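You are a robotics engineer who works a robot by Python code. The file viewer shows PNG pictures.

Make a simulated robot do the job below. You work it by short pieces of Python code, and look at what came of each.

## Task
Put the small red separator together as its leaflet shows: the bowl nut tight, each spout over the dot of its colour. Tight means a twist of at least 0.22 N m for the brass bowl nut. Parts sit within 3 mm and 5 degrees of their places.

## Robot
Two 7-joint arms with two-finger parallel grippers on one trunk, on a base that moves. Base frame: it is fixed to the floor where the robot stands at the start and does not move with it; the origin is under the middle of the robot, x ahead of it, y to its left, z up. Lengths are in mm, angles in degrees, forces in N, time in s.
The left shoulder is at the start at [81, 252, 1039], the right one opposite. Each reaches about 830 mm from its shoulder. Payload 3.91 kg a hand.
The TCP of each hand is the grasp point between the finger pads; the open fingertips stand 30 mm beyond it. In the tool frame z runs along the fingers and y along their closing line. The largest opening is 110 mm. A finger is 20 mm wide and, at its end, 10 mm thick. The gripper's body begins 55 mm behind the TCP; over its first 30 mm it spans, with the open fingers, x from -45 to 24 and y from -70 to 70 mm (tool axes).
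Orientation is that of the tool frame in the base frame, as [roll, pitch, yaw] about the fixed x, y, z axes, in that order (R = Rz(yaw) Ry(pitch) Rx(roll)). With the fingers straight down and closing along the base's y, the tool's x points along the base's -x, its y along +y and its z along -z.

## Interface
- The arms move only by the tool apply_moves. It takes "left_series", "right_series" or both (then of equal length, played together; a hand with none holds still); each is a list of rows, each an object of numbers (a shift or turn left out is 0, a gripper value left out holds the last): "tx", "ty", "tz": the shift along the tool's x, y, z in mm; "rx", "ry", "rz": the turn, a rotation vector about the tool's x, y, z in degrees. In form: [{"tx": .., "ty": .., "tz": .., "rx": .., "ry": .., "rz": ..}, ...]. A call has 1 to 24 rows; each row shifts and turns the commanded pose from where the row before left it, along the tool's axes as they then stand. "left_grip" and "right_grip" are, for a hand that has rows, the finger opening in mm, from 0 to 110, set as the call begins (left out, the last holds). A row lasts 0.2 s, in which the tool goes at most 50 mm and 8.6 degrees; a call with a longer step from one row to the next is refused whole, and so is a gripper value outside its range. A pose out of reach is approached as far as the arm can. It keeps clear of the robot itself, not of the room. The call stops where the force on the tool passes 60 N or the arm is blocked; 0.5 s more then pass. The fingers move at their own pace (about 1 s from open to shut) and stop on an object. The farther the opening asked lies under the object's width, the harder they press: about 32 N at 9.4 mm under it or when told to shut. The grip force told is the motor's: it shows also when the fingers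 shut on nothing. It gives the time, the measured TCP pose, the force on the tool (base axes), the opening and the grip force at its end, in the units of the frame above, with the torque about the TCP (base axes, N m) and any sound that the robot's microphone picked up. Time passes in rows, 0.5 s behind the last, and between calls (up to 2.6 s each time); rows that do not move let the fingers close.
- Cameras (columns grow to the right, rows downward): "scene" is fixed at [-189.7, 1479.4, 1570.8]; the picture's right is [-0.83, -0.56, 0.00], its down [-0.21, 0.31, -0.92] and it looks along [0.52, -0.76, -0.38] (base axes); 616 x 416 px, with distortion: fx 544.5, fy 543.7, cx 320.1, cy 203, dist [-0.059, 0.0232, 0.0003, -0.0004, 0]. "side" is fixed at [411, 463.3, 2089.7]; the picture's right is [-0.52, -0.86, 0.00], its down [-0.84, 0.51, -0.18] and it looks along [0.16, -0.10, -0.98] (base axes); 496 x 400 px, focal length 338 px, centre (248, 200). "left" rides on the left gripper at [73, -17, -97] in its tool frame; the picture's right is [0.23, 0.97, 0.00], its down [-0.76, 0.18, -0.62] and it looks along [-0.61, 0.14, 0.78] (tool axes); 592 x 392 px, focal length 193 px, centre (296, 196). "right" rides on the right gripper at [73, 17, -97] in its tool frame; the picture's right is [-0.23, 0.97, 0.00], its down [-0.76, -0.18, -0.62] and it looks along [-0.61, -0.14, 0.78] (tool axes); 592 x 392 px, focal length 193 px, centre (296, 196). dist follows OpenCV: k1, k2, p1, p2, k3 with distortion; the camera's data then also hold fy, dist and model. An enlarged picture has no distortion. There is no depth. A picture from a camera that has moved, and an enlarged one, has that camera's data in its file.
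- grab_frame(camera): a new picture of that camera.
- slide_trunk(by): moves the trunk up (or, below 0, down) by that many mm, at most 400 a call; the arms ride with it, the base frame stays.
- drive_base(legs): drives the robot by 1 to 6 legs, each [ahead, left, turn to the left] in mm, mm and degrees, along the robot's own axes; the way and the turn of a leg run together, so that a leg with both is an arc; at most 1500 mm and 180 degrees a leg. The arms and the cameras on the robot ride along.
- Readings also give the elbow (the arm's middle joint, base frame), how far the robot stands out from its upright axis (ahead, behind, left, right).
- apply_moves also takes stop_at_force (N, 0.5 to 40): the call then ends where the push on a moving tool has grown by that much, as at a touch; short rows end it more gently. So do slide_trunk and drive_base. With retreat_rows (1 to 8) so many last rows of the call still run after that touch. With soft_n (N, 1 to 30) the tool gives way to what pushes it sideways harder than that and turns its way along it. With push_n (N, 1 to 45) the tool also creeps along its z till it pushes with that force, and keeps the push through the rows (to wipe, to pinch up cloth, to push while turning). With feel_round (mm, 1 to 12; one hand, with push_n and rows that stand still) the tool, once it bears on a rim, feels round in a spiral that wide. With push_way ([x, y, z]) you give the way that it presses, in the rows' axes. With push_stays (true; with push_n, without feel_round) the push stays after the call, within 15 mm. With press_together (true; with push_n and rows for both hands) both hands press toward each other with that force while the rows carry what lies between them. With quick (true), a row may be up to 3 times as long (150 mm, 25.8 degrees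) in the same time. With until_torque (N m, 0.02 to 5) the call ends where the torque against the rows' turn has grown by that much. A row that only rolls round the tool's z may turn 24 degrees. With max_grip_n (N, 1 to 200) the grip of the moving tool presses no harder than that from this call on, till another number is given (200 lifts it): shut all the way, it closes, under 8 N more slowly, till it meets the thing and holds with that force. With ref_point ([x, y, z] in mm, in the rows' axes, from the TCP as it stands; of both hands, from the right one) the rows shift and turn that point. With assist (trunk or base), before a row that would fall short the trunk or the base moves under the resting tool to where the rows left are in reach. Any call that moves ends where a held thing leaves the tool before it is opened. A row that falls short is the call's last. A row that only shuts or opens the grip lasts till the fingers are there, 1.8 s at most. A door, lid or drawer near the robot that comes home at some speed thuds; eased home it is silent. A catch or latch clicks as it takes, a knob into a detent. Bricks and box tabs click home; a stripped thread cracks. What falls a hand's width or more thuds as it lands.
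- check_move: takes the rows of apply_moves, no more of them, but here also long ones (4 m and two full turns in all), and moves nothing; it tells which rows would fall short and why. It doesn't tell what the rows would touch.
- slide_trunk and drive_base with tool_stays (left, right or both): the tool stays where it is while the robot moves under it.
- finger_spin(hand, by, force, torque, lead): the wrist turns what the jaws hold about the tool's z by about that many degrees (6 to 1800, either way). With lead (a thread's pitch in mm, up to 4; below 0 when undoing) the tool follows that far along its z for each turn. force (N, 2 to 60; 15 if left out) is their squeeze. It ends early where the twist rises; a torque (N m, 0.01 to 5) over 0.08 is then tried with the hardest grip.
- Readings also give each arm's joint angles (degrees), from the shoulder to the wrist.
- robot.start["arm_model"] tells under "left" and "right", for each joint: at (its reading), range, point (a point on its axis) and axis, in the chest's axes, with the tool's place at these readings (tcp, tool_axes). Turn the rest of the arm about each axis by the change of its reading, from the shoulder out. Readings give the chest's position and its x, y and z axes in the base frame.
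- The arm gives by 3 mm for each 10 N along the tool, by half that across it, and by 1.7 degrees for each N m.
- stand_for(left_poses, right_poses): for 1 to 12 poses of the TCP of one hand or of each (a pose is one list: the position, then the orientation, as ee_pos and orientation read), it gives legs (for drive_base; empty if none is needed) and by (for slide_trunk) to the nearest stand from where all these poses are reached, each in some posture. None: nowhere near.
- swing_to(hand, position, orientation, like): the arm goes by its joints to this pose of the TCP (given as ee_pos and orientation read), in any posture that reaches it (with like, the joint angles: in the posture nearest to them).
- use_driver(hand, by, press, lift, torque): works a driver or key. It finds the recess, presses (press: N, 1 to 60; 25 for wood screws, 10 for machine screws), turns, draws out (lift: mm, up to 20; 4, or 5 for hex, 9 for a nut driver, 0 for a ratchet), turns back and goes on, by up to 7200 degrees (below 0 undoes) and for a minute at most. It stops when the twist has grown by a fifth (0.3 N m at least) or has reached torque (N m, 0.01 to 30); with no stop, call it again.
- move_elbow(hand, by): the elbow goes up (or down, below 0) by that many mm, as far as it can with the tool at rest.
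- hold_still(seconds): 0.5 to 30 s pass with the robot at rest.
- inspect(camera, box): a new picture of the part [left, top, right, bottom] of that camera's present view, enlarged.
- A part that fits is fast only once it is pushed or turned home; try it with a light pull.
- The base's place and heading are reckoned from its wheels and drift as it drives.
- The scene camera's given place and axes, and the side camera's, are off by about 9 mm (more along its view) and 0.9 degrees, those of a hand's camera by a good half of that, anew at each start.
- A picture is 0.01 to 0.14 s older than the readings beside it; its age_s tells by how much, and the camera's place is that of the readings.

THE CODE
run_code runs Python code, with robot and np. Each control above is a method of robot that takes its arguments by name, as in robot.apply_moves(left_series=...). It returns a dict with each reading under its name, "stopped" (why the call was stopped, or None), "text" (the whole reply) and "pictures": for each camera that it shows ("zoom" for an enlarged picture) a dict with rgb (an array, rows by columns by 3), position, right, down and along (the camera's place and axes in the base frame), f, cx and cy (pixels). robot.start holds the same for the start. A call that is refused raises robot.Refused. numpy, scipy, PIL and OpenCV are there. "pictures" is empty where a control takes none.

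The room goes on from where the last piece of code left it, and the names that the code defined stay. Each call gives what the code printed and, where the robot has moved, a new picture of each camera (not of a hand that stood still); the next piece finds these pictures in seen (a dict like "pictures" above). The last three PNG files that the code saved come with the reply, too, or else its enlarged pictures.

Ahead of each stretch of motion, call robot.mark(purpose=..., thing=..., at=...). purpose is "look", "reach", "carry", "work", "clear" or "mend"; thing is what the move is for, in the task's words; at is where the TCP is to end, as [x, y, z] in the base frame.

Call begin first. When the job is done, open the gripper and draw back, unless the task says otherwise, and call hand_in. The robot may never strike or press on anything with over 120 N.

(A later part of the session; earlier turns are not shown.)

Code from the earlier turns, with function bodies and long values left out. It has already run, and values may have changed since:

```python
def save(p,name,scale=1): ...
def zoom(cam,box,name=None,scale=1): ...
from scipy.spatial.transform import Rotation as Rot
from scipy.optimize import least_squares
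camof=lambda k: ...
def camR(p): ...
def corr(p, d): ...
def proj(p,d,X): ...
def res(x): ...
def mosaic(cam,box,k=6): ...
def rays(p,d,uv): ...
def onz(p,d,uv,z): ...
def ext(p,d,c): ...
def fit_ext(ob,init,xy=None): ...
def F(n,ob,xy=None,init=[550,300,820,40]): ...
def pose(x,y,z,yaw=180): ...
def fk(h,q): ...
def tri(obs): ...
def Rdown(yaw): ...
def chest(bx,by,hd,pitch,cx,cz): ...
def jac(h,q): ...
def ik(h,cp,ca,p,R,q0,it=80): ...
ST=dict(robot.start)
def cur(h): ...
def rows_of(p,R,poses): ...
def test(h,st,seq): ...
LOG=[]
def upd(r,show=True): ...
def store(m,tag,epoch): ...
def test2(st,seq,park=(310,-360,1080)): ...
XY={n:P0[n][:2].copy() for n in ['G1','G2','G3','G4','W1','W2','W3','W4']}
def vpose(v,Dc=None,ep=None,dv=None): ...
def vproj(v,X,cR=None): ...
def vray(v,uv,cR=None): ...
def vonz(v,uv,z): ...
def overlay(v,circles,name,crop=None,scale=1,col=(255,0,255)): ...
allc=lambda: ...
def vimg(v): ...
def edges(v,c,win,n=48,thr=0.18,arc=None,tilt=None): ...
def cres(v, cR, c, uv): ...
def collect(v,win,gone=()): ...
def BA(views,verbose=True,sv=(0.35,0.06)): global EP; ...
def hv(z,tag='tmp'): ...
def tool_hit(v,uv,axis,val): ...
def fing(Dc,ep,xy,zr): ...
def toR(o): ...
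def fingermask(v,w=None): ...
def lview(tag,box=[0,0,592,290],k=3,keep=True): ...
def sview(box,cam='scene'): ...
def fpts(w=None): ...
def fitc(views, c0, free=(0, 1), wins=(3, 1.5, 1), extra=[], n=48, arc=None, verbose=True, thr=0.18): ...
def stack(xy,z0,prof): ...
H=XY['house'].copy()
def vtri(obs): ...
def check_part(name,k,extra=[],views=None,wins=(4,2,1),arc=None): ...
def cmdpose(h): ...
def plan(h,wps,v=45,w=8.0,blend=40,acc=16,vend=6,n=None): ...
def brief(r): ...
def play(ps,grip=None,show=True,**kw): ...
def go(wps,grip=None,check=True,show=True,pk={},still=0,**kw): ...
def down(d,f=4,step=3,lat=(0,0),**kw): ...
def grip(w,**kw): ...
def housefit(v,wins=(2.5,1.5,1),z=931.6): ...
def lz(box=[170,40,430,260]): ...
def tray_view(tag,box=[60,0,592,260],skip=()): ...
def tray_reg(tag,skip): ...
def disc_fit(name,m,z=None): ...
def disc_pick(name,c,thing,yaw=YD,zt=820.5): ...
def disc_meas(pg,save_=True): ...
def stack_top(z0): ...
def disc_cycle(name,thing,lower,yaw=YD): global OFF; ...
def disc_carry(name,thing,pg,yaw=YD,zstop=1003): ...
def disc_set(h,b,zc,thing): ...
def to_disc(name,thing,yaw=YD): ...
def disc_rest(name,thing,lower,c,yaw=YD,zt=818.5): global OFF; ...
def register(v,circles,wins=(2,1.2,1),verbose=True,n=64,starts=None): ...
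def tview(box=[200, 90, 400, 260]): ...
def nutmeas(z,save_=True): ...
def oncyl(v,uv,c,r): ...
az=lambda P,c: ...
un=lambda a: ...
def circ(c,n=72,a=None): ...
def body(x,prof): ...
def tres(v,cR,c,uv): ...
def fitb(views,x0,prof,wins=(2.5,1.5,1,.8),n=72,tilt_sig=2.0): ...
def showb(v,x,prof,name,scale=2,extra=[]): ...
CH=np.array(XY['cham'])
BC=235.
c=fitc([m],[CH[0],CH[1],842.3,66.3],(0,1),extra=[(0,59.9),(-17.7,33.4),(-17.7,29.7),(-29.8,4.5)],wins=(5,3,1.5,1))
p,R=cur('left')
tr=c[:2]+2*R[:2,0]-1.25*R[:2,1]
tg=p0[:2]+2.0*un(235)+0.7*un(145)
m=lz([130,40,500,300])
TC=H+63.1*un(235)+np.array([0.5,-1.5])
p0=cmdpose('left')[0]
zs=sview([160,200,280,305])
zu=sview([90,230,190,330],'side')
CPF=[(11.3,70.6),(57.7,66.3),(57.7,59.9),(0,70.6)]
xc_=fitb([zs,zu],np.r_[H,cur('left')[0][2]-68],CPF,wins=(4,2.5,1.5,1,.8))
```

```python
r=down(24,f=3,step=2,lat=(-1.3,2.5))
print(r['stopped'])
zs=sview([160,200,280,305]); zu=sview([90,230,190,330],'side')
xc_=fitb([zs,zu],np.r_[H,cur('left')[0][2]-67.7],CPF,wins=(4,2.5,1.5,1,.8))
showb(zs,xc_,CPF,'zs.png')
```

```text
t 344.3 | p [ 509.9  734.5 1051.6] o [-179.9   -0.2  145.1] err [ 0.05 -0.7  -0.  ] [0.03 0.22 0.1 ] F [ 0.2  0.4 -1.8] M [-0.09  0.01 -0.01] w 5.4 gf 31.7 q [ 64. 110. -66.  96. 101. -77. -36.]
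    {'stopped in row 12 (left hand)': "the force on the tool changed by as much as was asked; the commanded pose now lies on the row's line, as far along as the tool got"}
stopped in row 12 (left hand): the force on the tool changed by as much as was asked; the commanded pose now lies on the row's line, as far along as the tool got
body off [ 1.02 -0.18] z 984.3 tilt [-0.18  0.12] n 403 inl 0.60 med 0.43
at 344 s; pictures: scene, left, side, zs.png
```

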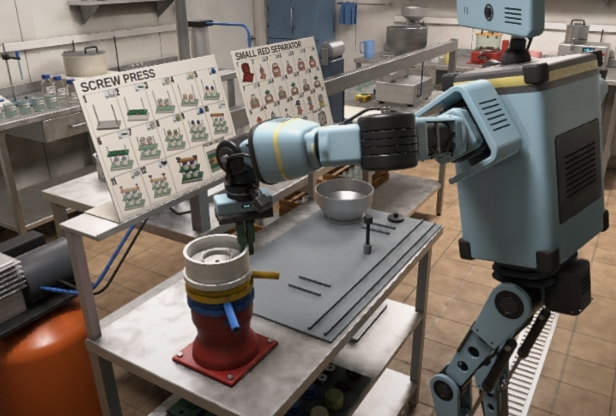

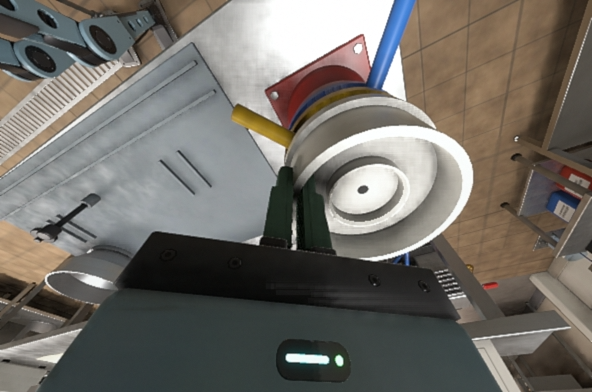

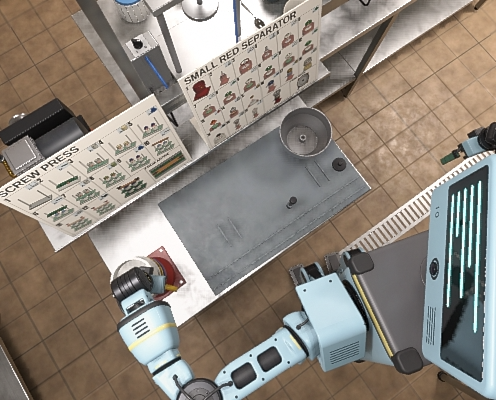

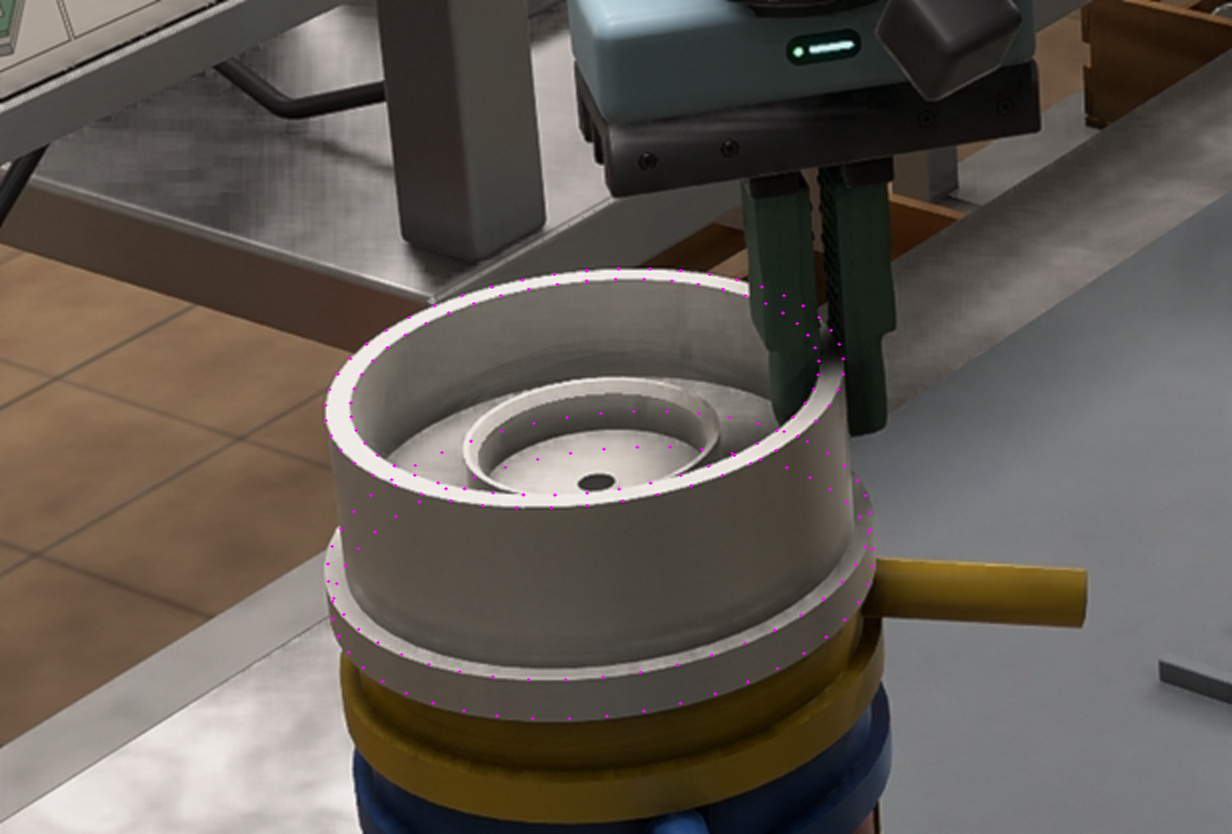

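```python
robot.mark(purpose="clear",thing="white float chamber",at=[510.0,735.0,1110.0])
r=grip(28)
FL=np.array(XY['flo'])
robot.mark(purpose="reach",thing="black float",at=[float(FL[0]),float(FL[1]),829.0])
p0=cmdpose('left')[0]
r=go([((p0[0],p0[1],1118),145,20),((535,400,1080),165,100),((FL[0]+1,FL[1]+1,960),190,45),((FL[0]+1,FL[1]+1,866),190)])
m=lz([190,80,420,260]); save(m['rgb'],'m.png')
zs=sview([160,200,280,305]); zu=sview([90,230,190,330],'side')
xc_=fitb([zs,zu],np.r_[H,984],CPF,wins=(2.5,1.5,1,.8)); showb(zu,xc_,CPF,'zu.png')
```

```text
t 345.1 | p [ 509.9  734.5 1051.6] o [-179.9   -0.2  145.1] err [ 0.05 -0.7  -0.  ] [0.03 0.22 0.1 ] F [-0.3  0.  -0.5] M [ 0.04  0.   -0.01] w 27.9 gf 0.1 q [ 64. 110. -66.  96. 101. -77. -36.]
    {'left_mean force': [0.15, -0.24, -0.33]}
t 350.2 | p [557.4 -52.1 868.7] o [-179.9    0.  -170.3] err [-3.38 -1.85  2.7 ] [-0.1  -0.02 -0.3 ] F [-0.1 -0.2 -0.2] M [ 0.01 -0.01  0.  ] w 27.9 gf 0.0 q [ 76.  -6. -85.  63.  63. -85.  91.]
body off [ 0.92 -0.2 ] z 984.2 tilt [-0.13 -0.04] n 509 inl 0.66 med 0.26
at 350 s; pictures: scene, left, side, m.png, zu.png
```

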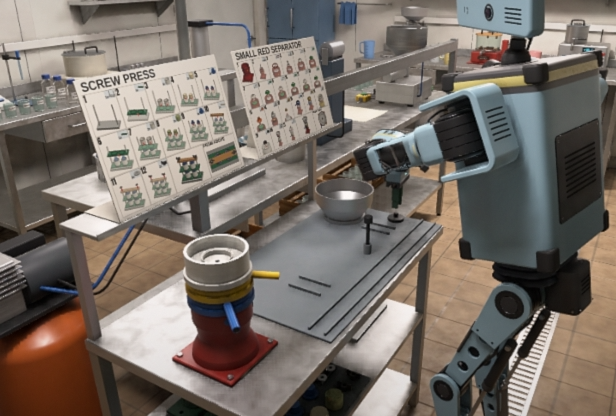

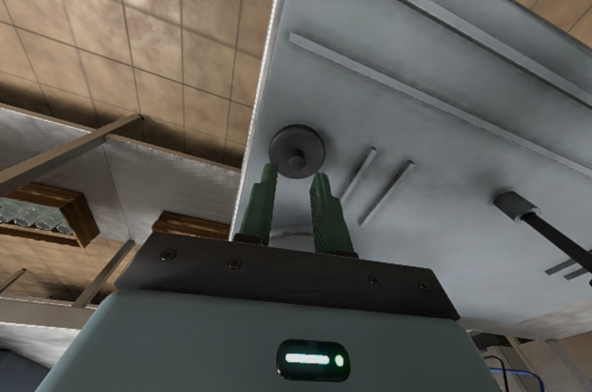

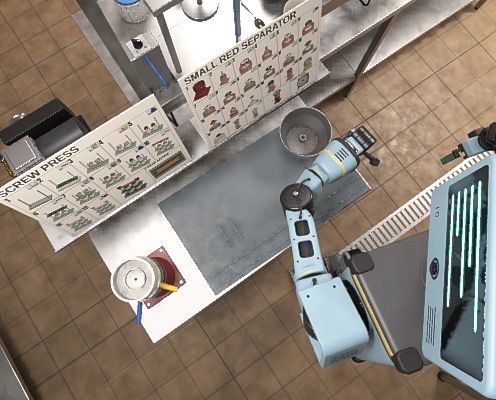

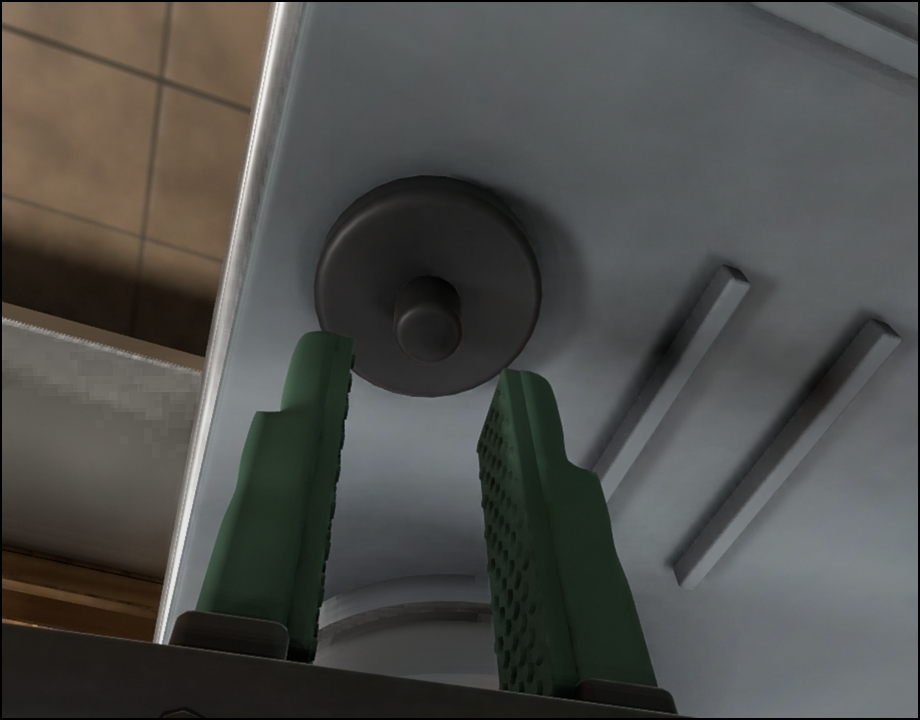

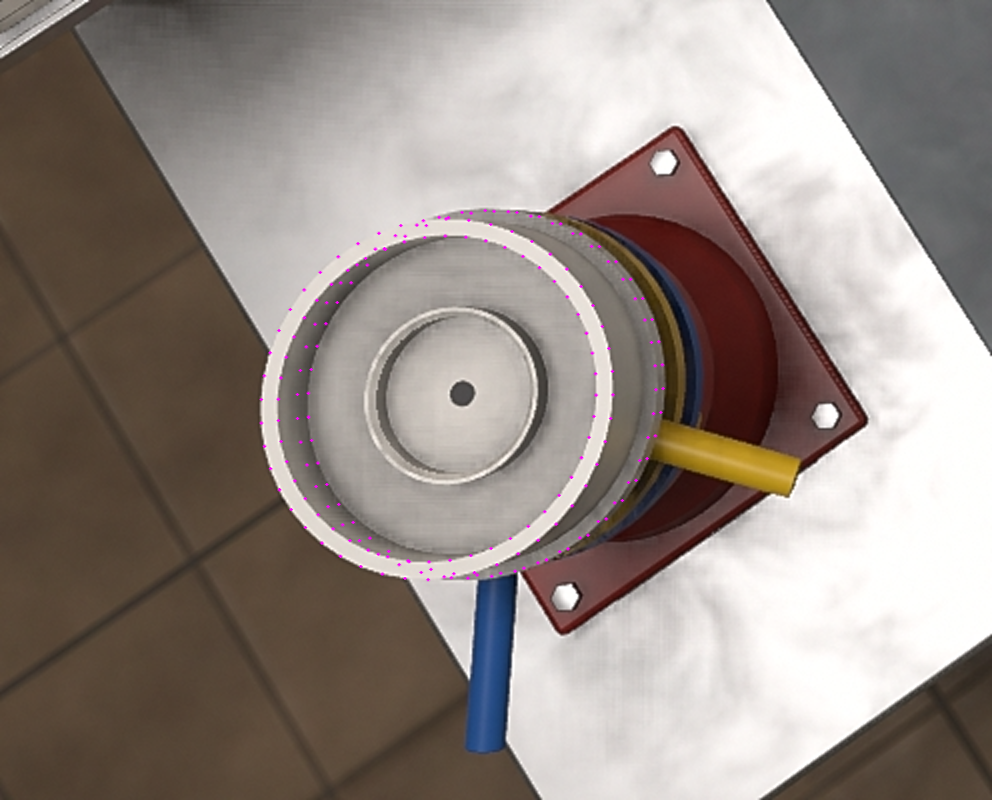

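```python
zf=sview([375,190,420,230])
save(zf['rgb'],'zf.png')
# silhouette fit: near side bottom edge (z~786), far side top edge
pts_near=np.array([(425,176),(380,186),(345,210),(480,187),(515,215)])
pts_far=np.array([(430,397),(385,388),(480,386),(520,352),(541,290),(315,290)])
for zt in (792,794,796):
    A=np.array([vonz(m,p,786)[...,:2].ravel()[:2] for p in pts_near]); B=np.array([vonz(m,p,zt)[...,:2].ravel()[:2] for p in pts_far])
    P=np.r_[A,B]
    s=least_squares(lambda x:np.linalg.norm(P-x[:2],axis=1)-x[2],[560,-51,28]); print(zt,s.x,np.round(s.fun,1))
for z in (806,808,810,812): print(z,vonz(m,(429,334),z))
print(vonz(m,(427,276),795),vonz(m,(427,276),797))
```

```text
792 [559.37 -47.66  28.46] [ 0.1  0.1  0.1  0.2 -0.   0.3 -0.2  0.4 -0.3 -0.4 -0.4]
794 [558.73 -47.92  27.93] [-0.1  0.   0.2  0.1  0.   0.2 -0.2  0.3 -0.2 -0.2 -0.2]
796 [558.1  -48.18  27.41] [-0.2 -0.1  0.2  0.   0.1  0.1 -0.3  0.3 -0.2  0.   0.1]
806 [[560.88 -46.83 806.  ]]
808 [[559.86 -47.26 808.  ]]
810 [[558.85 -47.7  810.  ]]
812 [[557.84 -48.14 812.  ]]
[[552.21 -50.95 795.  ]] [[551.36 -51.31 797.  ]]
at 350 s; pictures: zf.png
```

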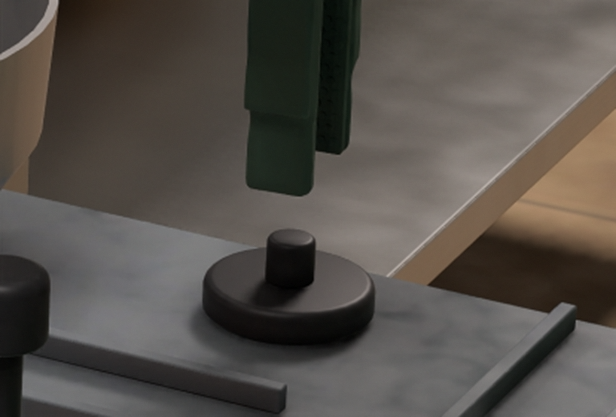

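```python
p0=cmdpose('left')[0]; tg=p0[:2]+np.array([-0.3,2.6])
r=go([((*tg,850),190,5),((*tg,829),190)],pk=dict(v=12))
r=grip(0)
m=lz([190,80,420,260]); save(m['rgb'],'m.png')
zf=sview([375,190,420,230]); save(zf['rgb'],'zf.png')
```

```text
t 351.5 | p [557.6 -47.3 831.6] o [-179.9   -0.1 -170.3] err [-2.88  0.35  2.6 ] [-0.12  0.08 -0.3 ] F [-0.9  0.5 -0.1] M [0.01 0.05 0.03] w 27.9 gf 0.0 q [ 73.  -7. -86.  59.  61. -81.  88.]
t 352.0 | p [557.4 -47.5 831.7] o [-179.9   -0.1 -170.3] err [-3.08  0.15  2.7 ] [-0.12  0.08 -0.3 ] F [-0.2 -0.1  0. ] M [-0.02  0.    0.  ] w 14.5 gf 32.0 q [ 73.  -7. -86.  59.  61. -81.  88.]
    {'left_mean force': [0.02, -0.33, -0.13]}
at 352 s; pictures: scene, left, side, m.png, zf.png
```

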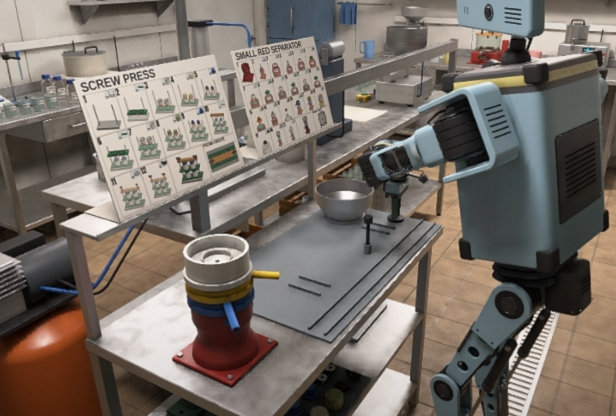

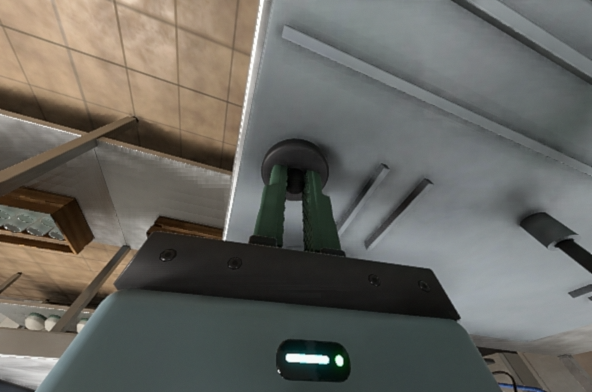

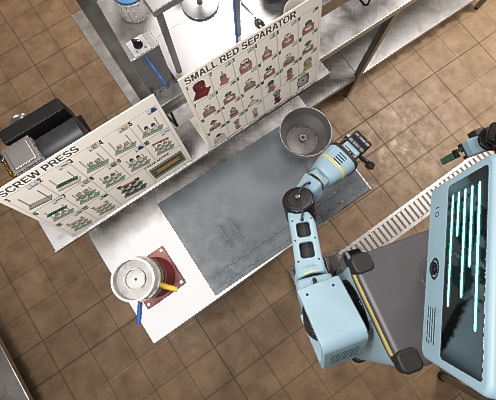

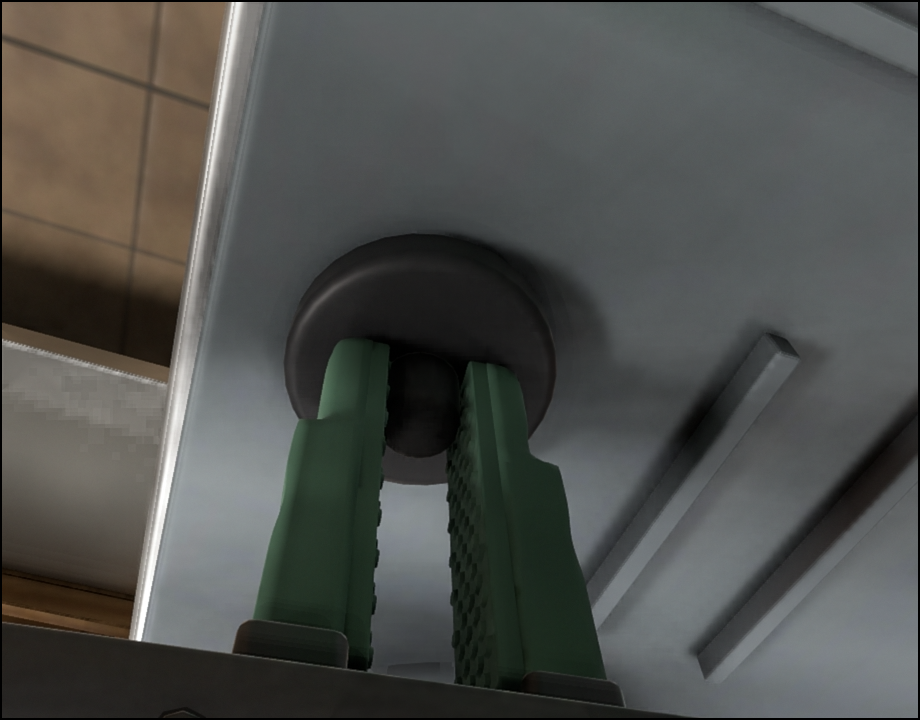

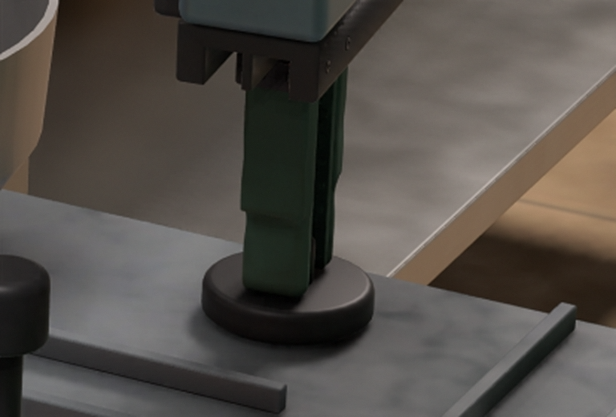

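```python
TF=H+np.array([0.9,-0.2])+np.array([0.0,-1.0]); print(TF)
robot.mark(purpose="carry",thing="black float",at=[float(TF[0]),float(TF[1]),1059.0])
p0=cmdpose('left')[0]
r=go([((p0[0],p0[1],990),190,50),((550,400,1110),180,120),((TF[0],TF[1],1122),170,22),((TF[0],TF[1],1080),170)])
m=lz([180,70,420,260]); save(m['rgb'],'m.png')
zs=sview([175,215,260,285]); save(zs['rgb'],'zs.png')
```

```text
[547.74 784.68]
t 357.4 | p [ 548.6  783.7 1108.5] o [-179.8   -0.4  169.9] err [ 0.86 -0.35  1.12] [-0.13  0.43 -0.12] F [ 0.3  0.6 -0.1] M [ 0.02  0.   -0.01] w 14.5 gf 31.7 q [ 86.  99. -66.  76.  91. -98. -20.]
t 358.3 | p [ 548.   784.3 1081.1] o [-179.8   -0.4  169.9] err [ 0.26 -0.38  1.1 ] [-0.13  0.43 -0.1 ] F [ 1.   0.5 -0.5] M [0.03 0.02 0.01] w 14.5 gf 32.1 q [ 84.  99. -70.  77.  93. -93. -20.]
at 358 s; pictures: scene, left, side, m.png, zs.png
```

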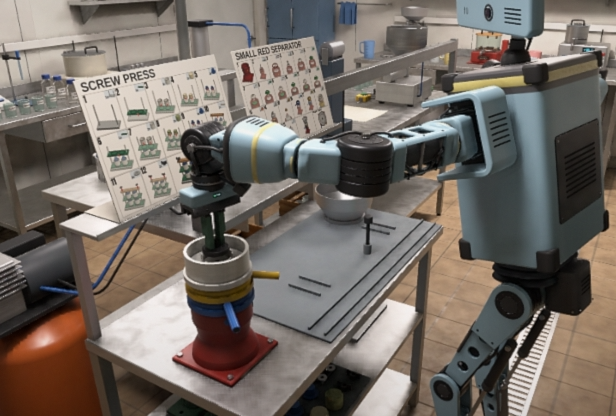

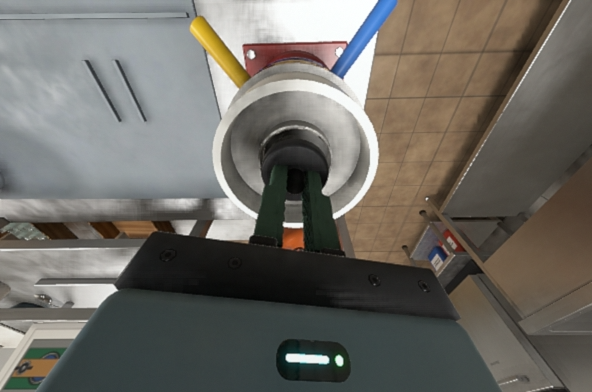

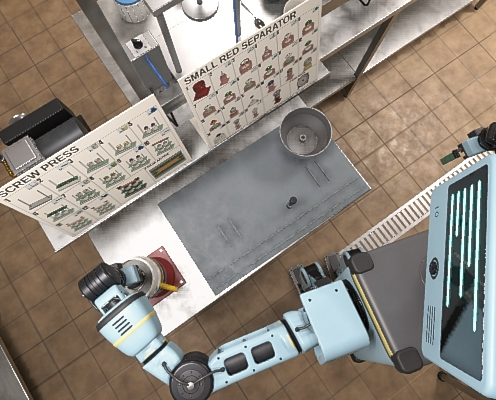

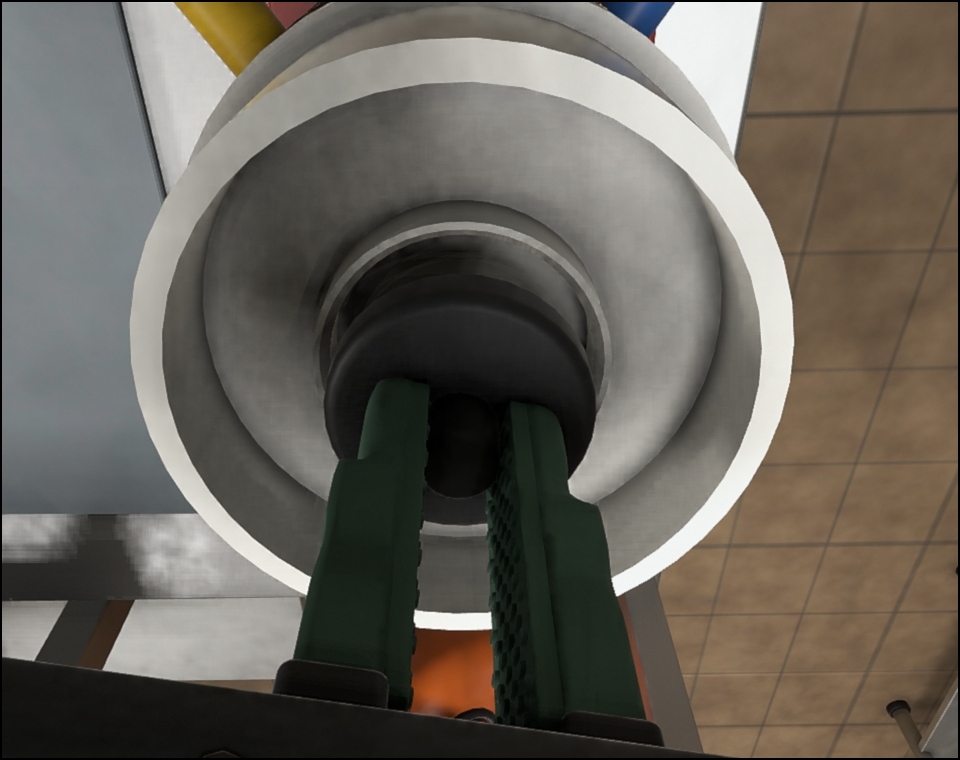

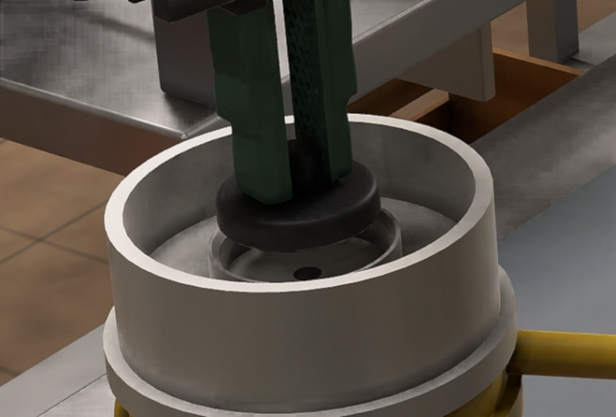

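```python
c=fitc([m],[H[0]+1,H[1],1041.9,66.3],(0,1,2),extra=[(0,59.9)],wins=(5,3,1.5,1))
# float: same pixels as at pick-up, shifted by (+40,+40)
pn=np.array([(420,234),(370,243),(325,270),(470,243),(515,272)])+[40,40]
pf=np.array([(420,485),(286,360),(556,375),(300,415),(545,418)])+[40,40]
zb=cur('left')[0][2]-47.1
A=np.array([vonz(m,p,zb+1.5).ravel()[:2] for p in pn]); B=np.array([vonz(m,p,zb+10).ravel()[:2] for p in pf]); P=np.r_[A,B]
s=least_squares(lambda x:np.linalg.norm(P-x[:2],axis=1)-x[2],[*H,28]); print(s.x,np.round(s.fun,1),'float-chamber',s.x[:2]-c[:2])
overlay(m,[c,np.r_[s.x[:2],zb+1.5,s.x[2]],np.r_[s.x[:2],zb+10,s.x[2]],np.r_[c[:2],c[2]-17.7,33.4]],'m.png')
overlay(zs,[np.r_[H+[0.9,-0.2],1041.9,66.3],np.r_[H+[0.9,-0.2]+s.x[:2]-c[:2],zb+1.5,28],np.r_[H+[0.9,-0.2]+s.x[:2]-c[:2],zb+10.5,28]],'zs.png',scale=2)
```

```text
circle [ 549.41  785.76 1042.19   66.3 ] n 77 inl 0.74 med 0.51
[551.03 785.77  27.62] [ 0.1  0.1  0.3 -0.  -0.4  0.2  0.1 -0.1 -0.5  0.2] float-chamber [1.63 0.01]
at 358 s; pictures: m.png, zs.png
```

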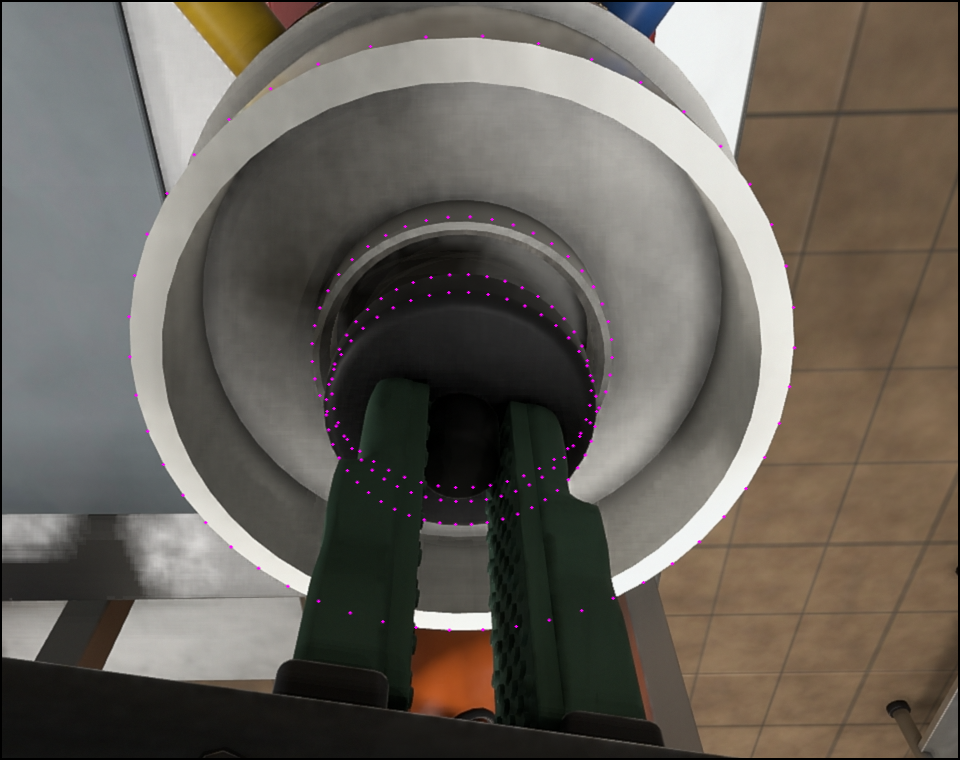

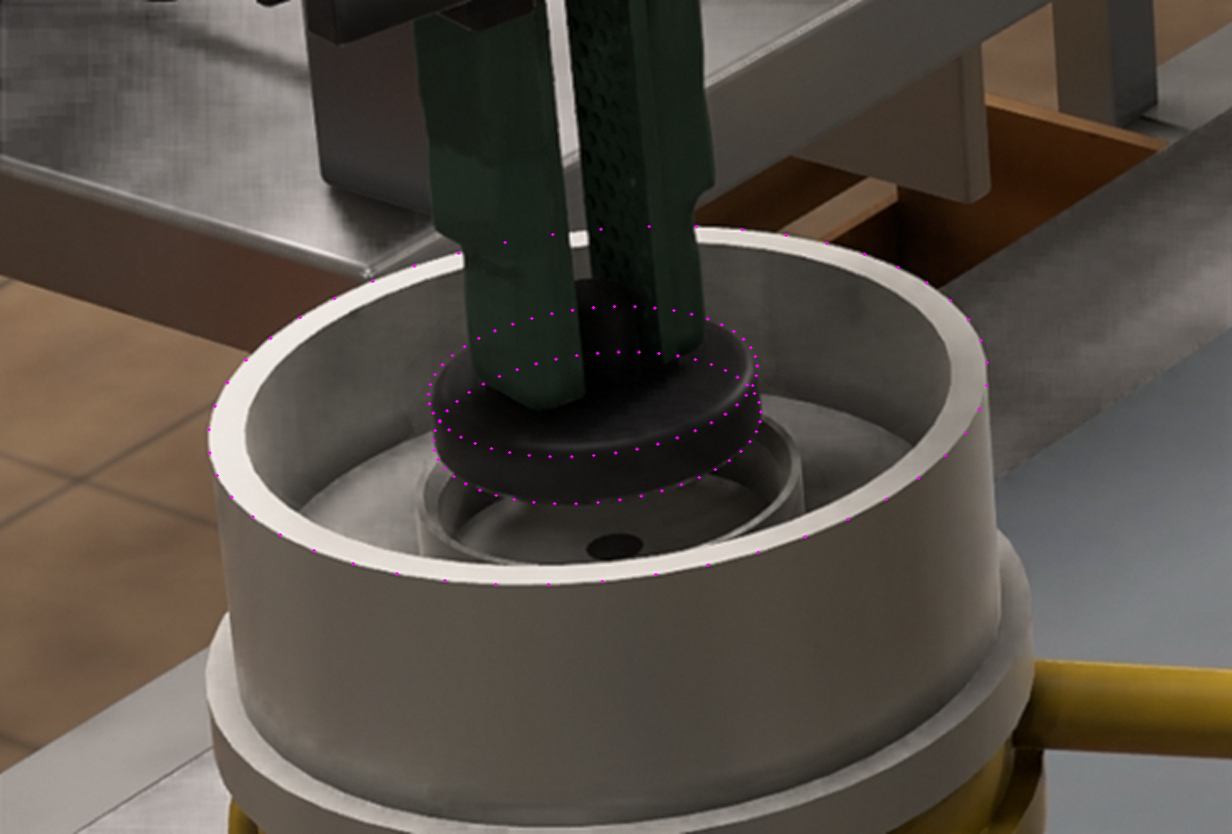

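```python
r=down(26,f=3,step=2,lat=(-1.2,0))
m=lz([180,70,420,260]); save(m['rgb'],'m.png')
zs=sview([175,215,260,285]); save(zs['rgb'],'zs.png')
```

```text
t 361.3 | p [ 545.4  784.7 1058.7] o [-179.8   -0.4  169.9] err [-1.14  0.02 -0.  ] [-0.13  0.43 -0.1 ] F [-0.7 -0.6  0.4] M [-0.02 -0.01  0.03] w 14.5 gf 31.9 q [ 82. 100. -72.  78.  94. -88. -20.]
    {'stopped in row 12 (left hand)': "the force on the tool changed by as much as was asked; the commanded pose now lies on the row's line, as far along as the tool got"}
at 361 s; pictures: scene, left, side, m.png, zs.png
```

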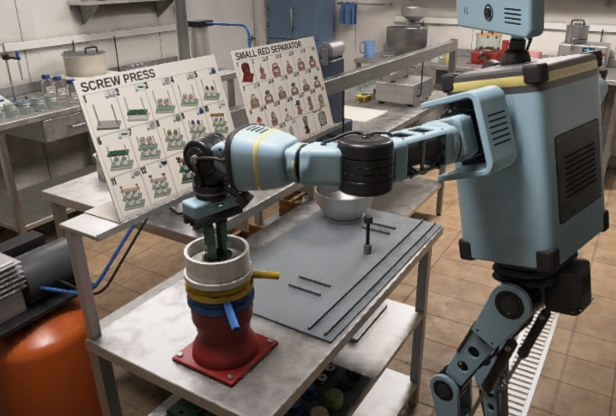

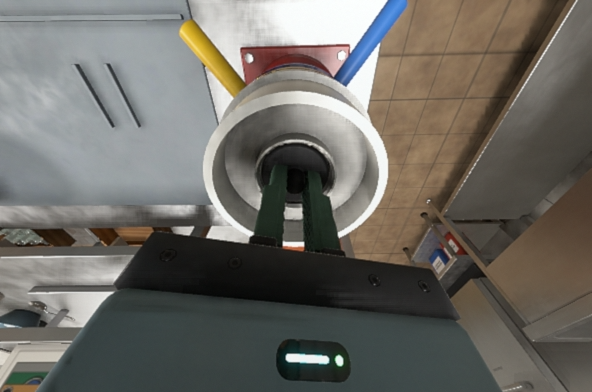

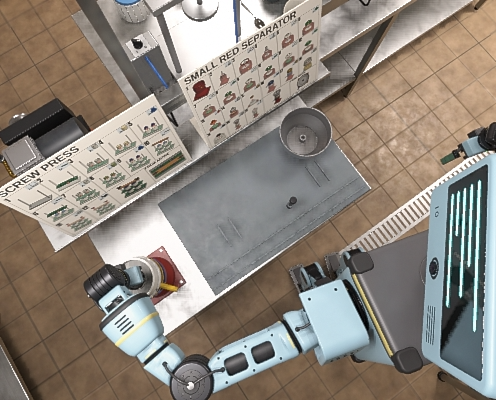

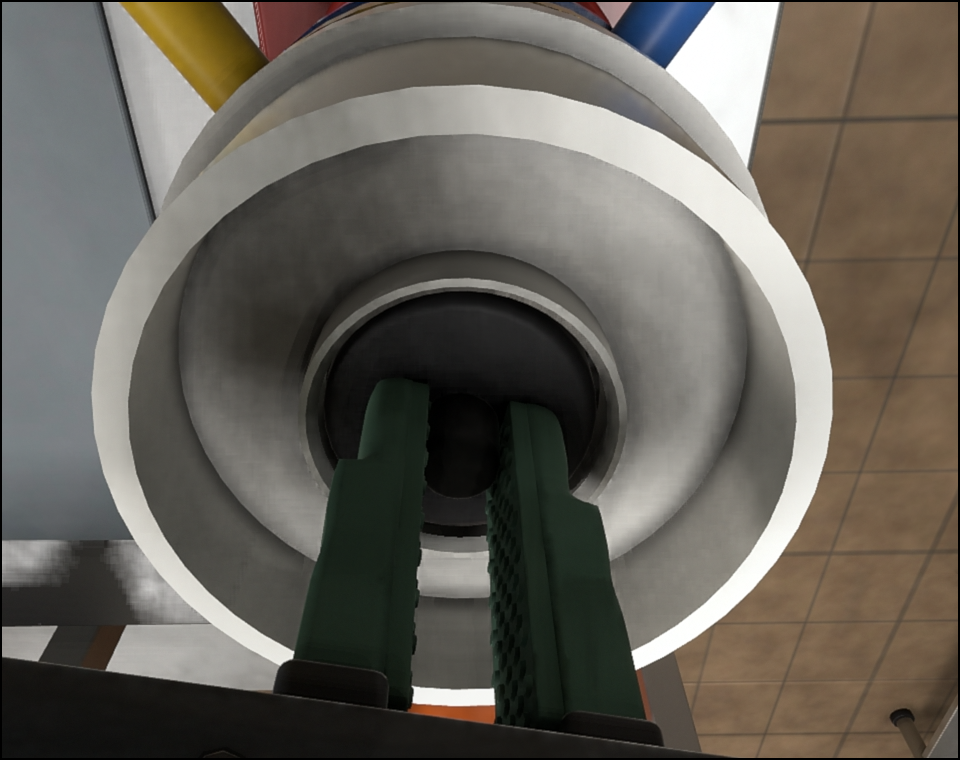

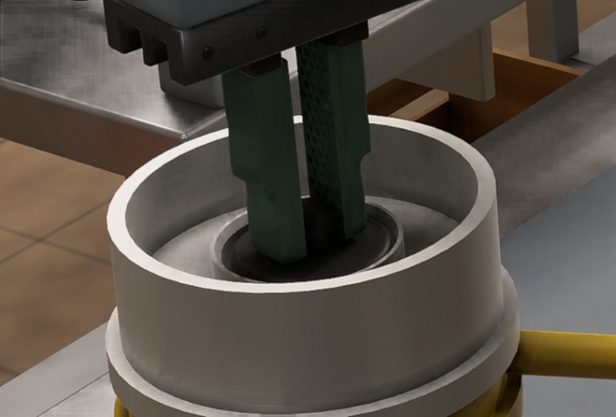

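```python
TK=np.array(XY['tank'])
zt=sview([305,170,385,230]); zt2=sview([270,95,345,170],'side')
L=[np.r_[TK,887.6,99.3],np.r_[TK,887.6,96.3],np.r_[TK,847.6,99.3],np.r_[TK,784.6,71],np.r_[TK,795.6,71],np.r_[TK,824.4,12.2]]
overlay(zt,L,'zt.png',scale=2); overlay(zt2,L,'zt2.png',scale=2)
def dry(wps,**pk):
    ps=plan('left',wps,**pk); pc=ps if len(ps)<=24 else [ps[int(round(i))] for i in np.linspace(0,len(ps)-1,24)]
    c=robot.check_move(left_series=rows_of(*cmdpose('left'),pc)); print(c['text'][:600])
GT=TK+97.8*un(190); TT=H+97.8*un(240)
p0=cmdpose('left')[0]
dry([((p0[0],p0[1],1115),170,20),((560,400,1080),140,100),((*GT,1000),100,45),((*GT,884),100)])
dry([((p0[0],p0[1],1115),170,20),((560,400,1080),140,100),((*GT,1000),100,45),((*GT,884),100),((*GT,965),100,30),((540,50,1060),110,50),((500,380,1180),135,80),((*TT,1180),150,15),((*TT,1133),150)])
print(robot.start['arm_model']['left'])
```

```text
every row is in reach
every row is in reach
{'at': [52.55, 122.9, 20.67, 113.13, 138.23, -109.51, 32.59], 'range': [[-66.0, 170.0], [-23.0, 147.0], [-147.0, 147.0], [2.0, 144.0], [-164.0, 164.0], [-115.0, 115.0], [-172.0, 172.0]], 'point': [[20.0, 182.0, 0.0], [20.0, 252.0, 0.0], [-23.1, 335.8, 33.0], [-113.5, 525.7, 137.6], [-74.7, 496.8, 228.3], [24.8, 391.1, 378.5], [55.3, 391.0, 332.7]], 'axis': [[0.0, -1.0, 0.0], [0.6081, 0.0, 0.7939], [0.4313, -0.8396, -0.3303], [0.8383, 0.5083, -0.1974], [-0.4762, 0.5061, -0.719], [-0.4483, -0.8432, -0.2966], [-0.554, 0.0017, 0.8325]], 'slides': [False, False, False, False, False, False, False], 'tcp': [130.1, 390.8, 220.3], 'tool_axes': [[-0.8325, -0.0013, -0.554], [-0.0001, 1.0, -0.0021], [0.554, -0.0017, -0.8325]]}
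at 361 s; pictures: scene, side, zt.png, zt2.png
```

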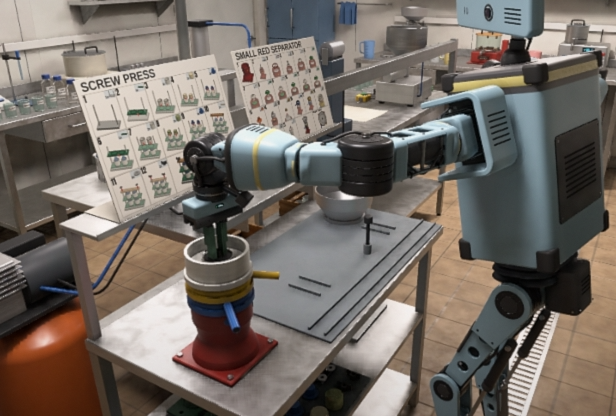

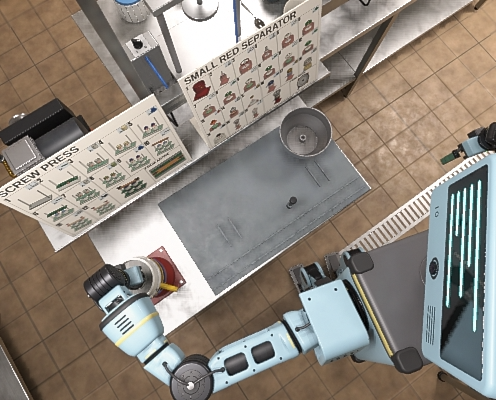

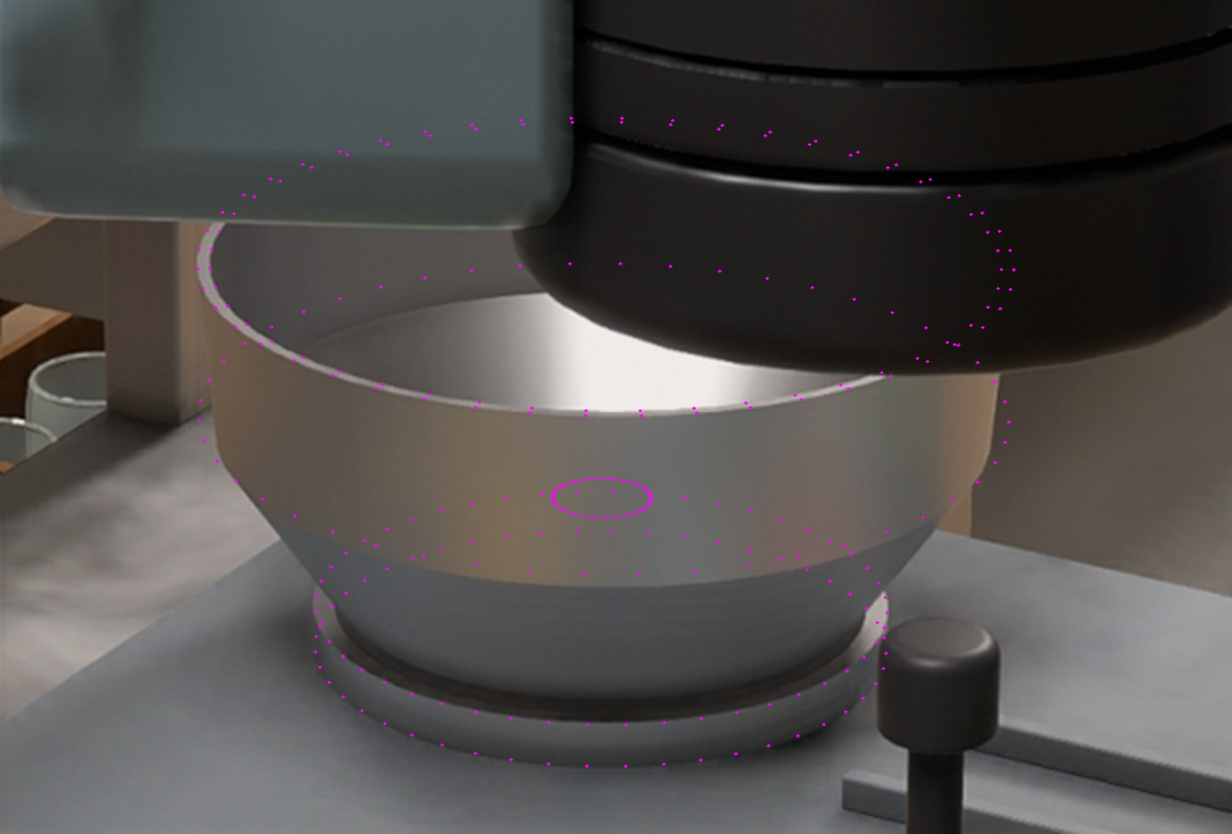

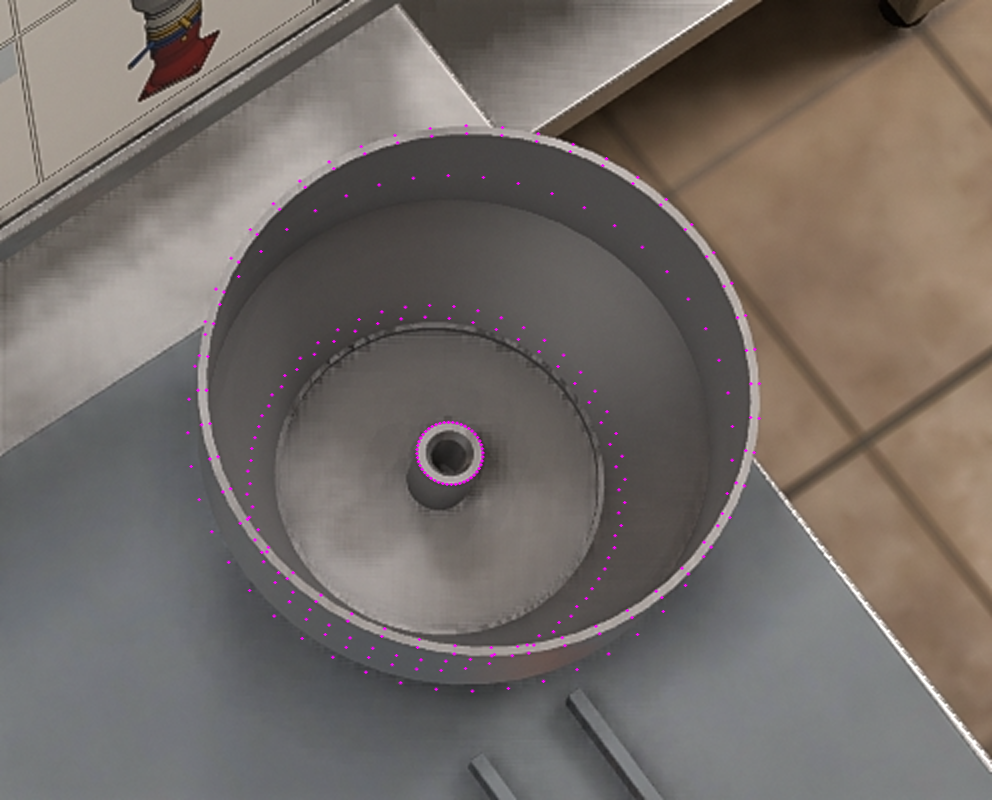

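```python
c1=fitc([zt,zt2],[*TK,887.6,99.3],(0,1,2,3),extra=[],wins=(1.2,.8),arc=None)
# knee circle, outside: hand-picked points in the scene zoom (2x overlay coordinates)
kp=np.array([(217,455),(224,470),(380,560),(500,580),(620,587),(740,580),(860,558),(915,535),(990,455)])/2
def rk(x):
    u=vproj(zt,circ(np.r_[TK,x[0],x[1]],720)); return [np.min(np.linalg.norm(u-p,axis=1)) for p in kp]
s=least_squares(rk,[843,96],diff_step=1e-3); print(s.x,np.round(s.fun,1))
print('slope',np.degrees(np.arctan2(99.3-s.x[1],887.6-s.x[0])))
ip=np.array([(250,290),(330,228),(450,199),(560,222),(650,285),(700,370),(707,450)])/2
def ri(x):
    u=vproj(zt2,circ(np.r_[TK,s.x[0],x[0]],720)); return [np.min(np.linalg.norm(u-p,axis=1)) for p in ip]
s2=least_squares(ri,[92],diff_step=1e-3); print(s2.x,np.round(s2.fun,1))
overlay(zt,[np.r_[TK,s.x],np.r_[TK,887.6,99.3],np.r_[TK,s.x[0],s2.x[0]]],'zt.png',scale=2)
```

```text
circle [721.27  23.47 887.53  99.15] n 68 inl 0.97 med 0.09
[842.34  96.  ] [0.4 0.2 0.5 1.3 1.  0.8 1.8 1.2 1.5]
slope 4.173662512244058
[92.74] [1.5 0.5 0.6 0.2 0.9 0.7 2.3]
at 361 s; pictures: zt.png
```

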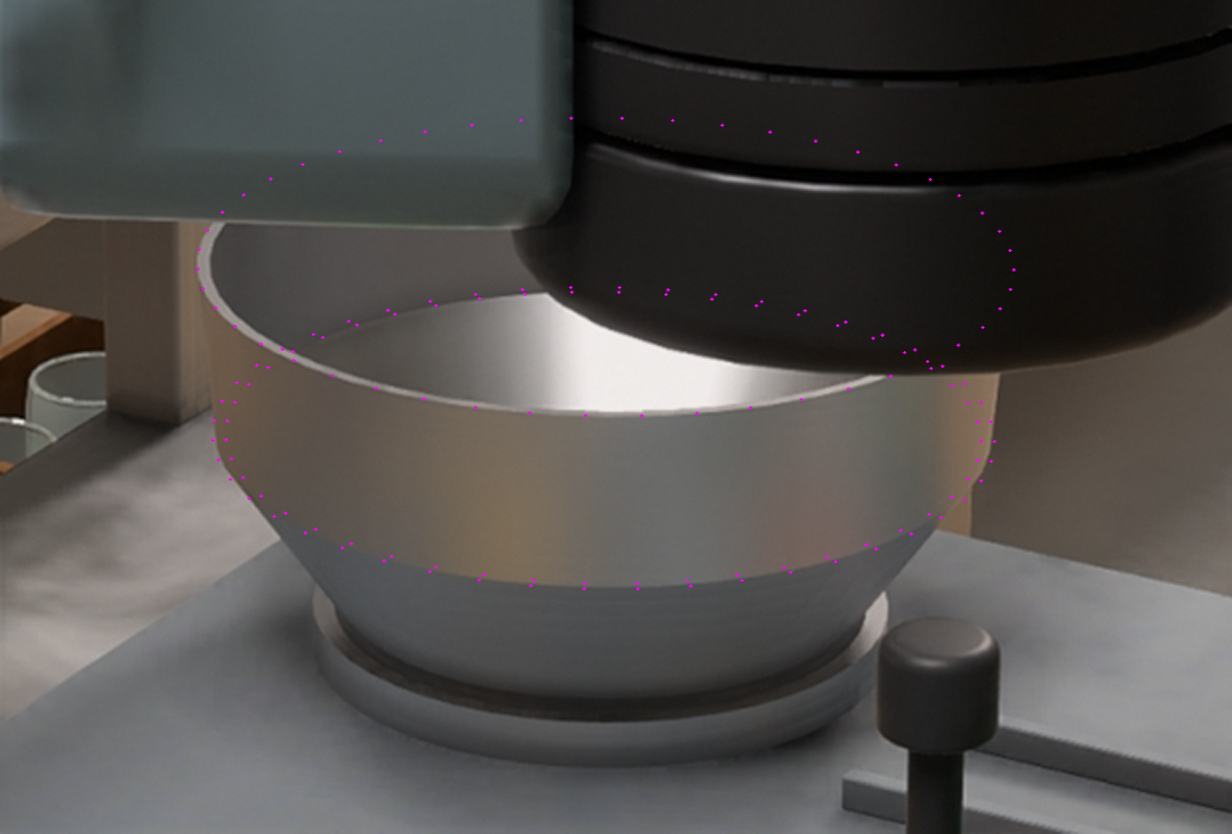

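```python
def Rl(yaw,t=4.7): return Rdown(yaw)@Rot.from_euler('x',-t,degrees=True).as_matrix()
BT=190.; GT=TK+97.0*un(BT); Rg=Rl(BT-90); PG=np.r_[GT,880.]-np.array([-3,-1.5,2.5]); print(Rg[:,2],PG)
TT=H+97.0*un(240)
p0=cmdpose('left')[0]
W1=[((p0[0],p0[1],1115),170,20),((560,400,1080),140,100),(PG-Rg[:,2]*125,Rg,40),(PG-Rg[:,2]*62,Rg)]
dry(W1+[(PG,Rg,0.1),((*GT,965),Rg,30),((540,50,1060),Rl(110),50),((500,380,1180),Rl(135),80),((*TT,1180),Rl(150),15),((*TT,1126),Rl(150))])
robot.mark(purpose="clear",thing="black float",at=[546.0,785.0,1110.0])
r=grip(30)
robot.mark(purpose="reach",thing="steel tank",at=[float(GT[0]),float(GT[1]),880.0])
r=go(W1)
m=lview('tmp',[200,0,592,330],3,keep=False); save(m['rgb'],'m.png')
zu=sview([100,245,170,315],'side'); save(zu['rgb'],'zu.png')
zs=sview([175,215,260,285]); save(zs['rgb'],'zs.png')
```

```text
[ 0.08  0.01 -1.  ] [628.7    8.07 877.5 ]
every row is in reach
t 361.8 | p [ 545.4  784.6 1058.7] o [-179.8   -0.4  169.9] err [-1.14 -0.08 -0.  ] [-0.13  0.43 -0.1 ] F [0.3 0.  0.2] M [ 0.01 -0.02  0.04] w 30.5 gf 0.1 q [ 82. 100. -72.  78.  94. -88. -20.]
    {'left_mean force': [-0.31, 0.05, -0.06]}
t 366.8 | p [622.3   5.9 942.5] o [175.3   0.2  99.7] err [-1.4  -1.29  3.21] [-0.2  -0.03 -0.3 ] F [ 0.3  0.1 -0.5] M [ 0.01 -0.03 -0.03] w 30.5 gf 0.1 q [ 85.   4. -83.  72.  67. -90.  -1.]
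at 367 s; pictures: scene, left, side, m.png, zu.png, zs.png
```

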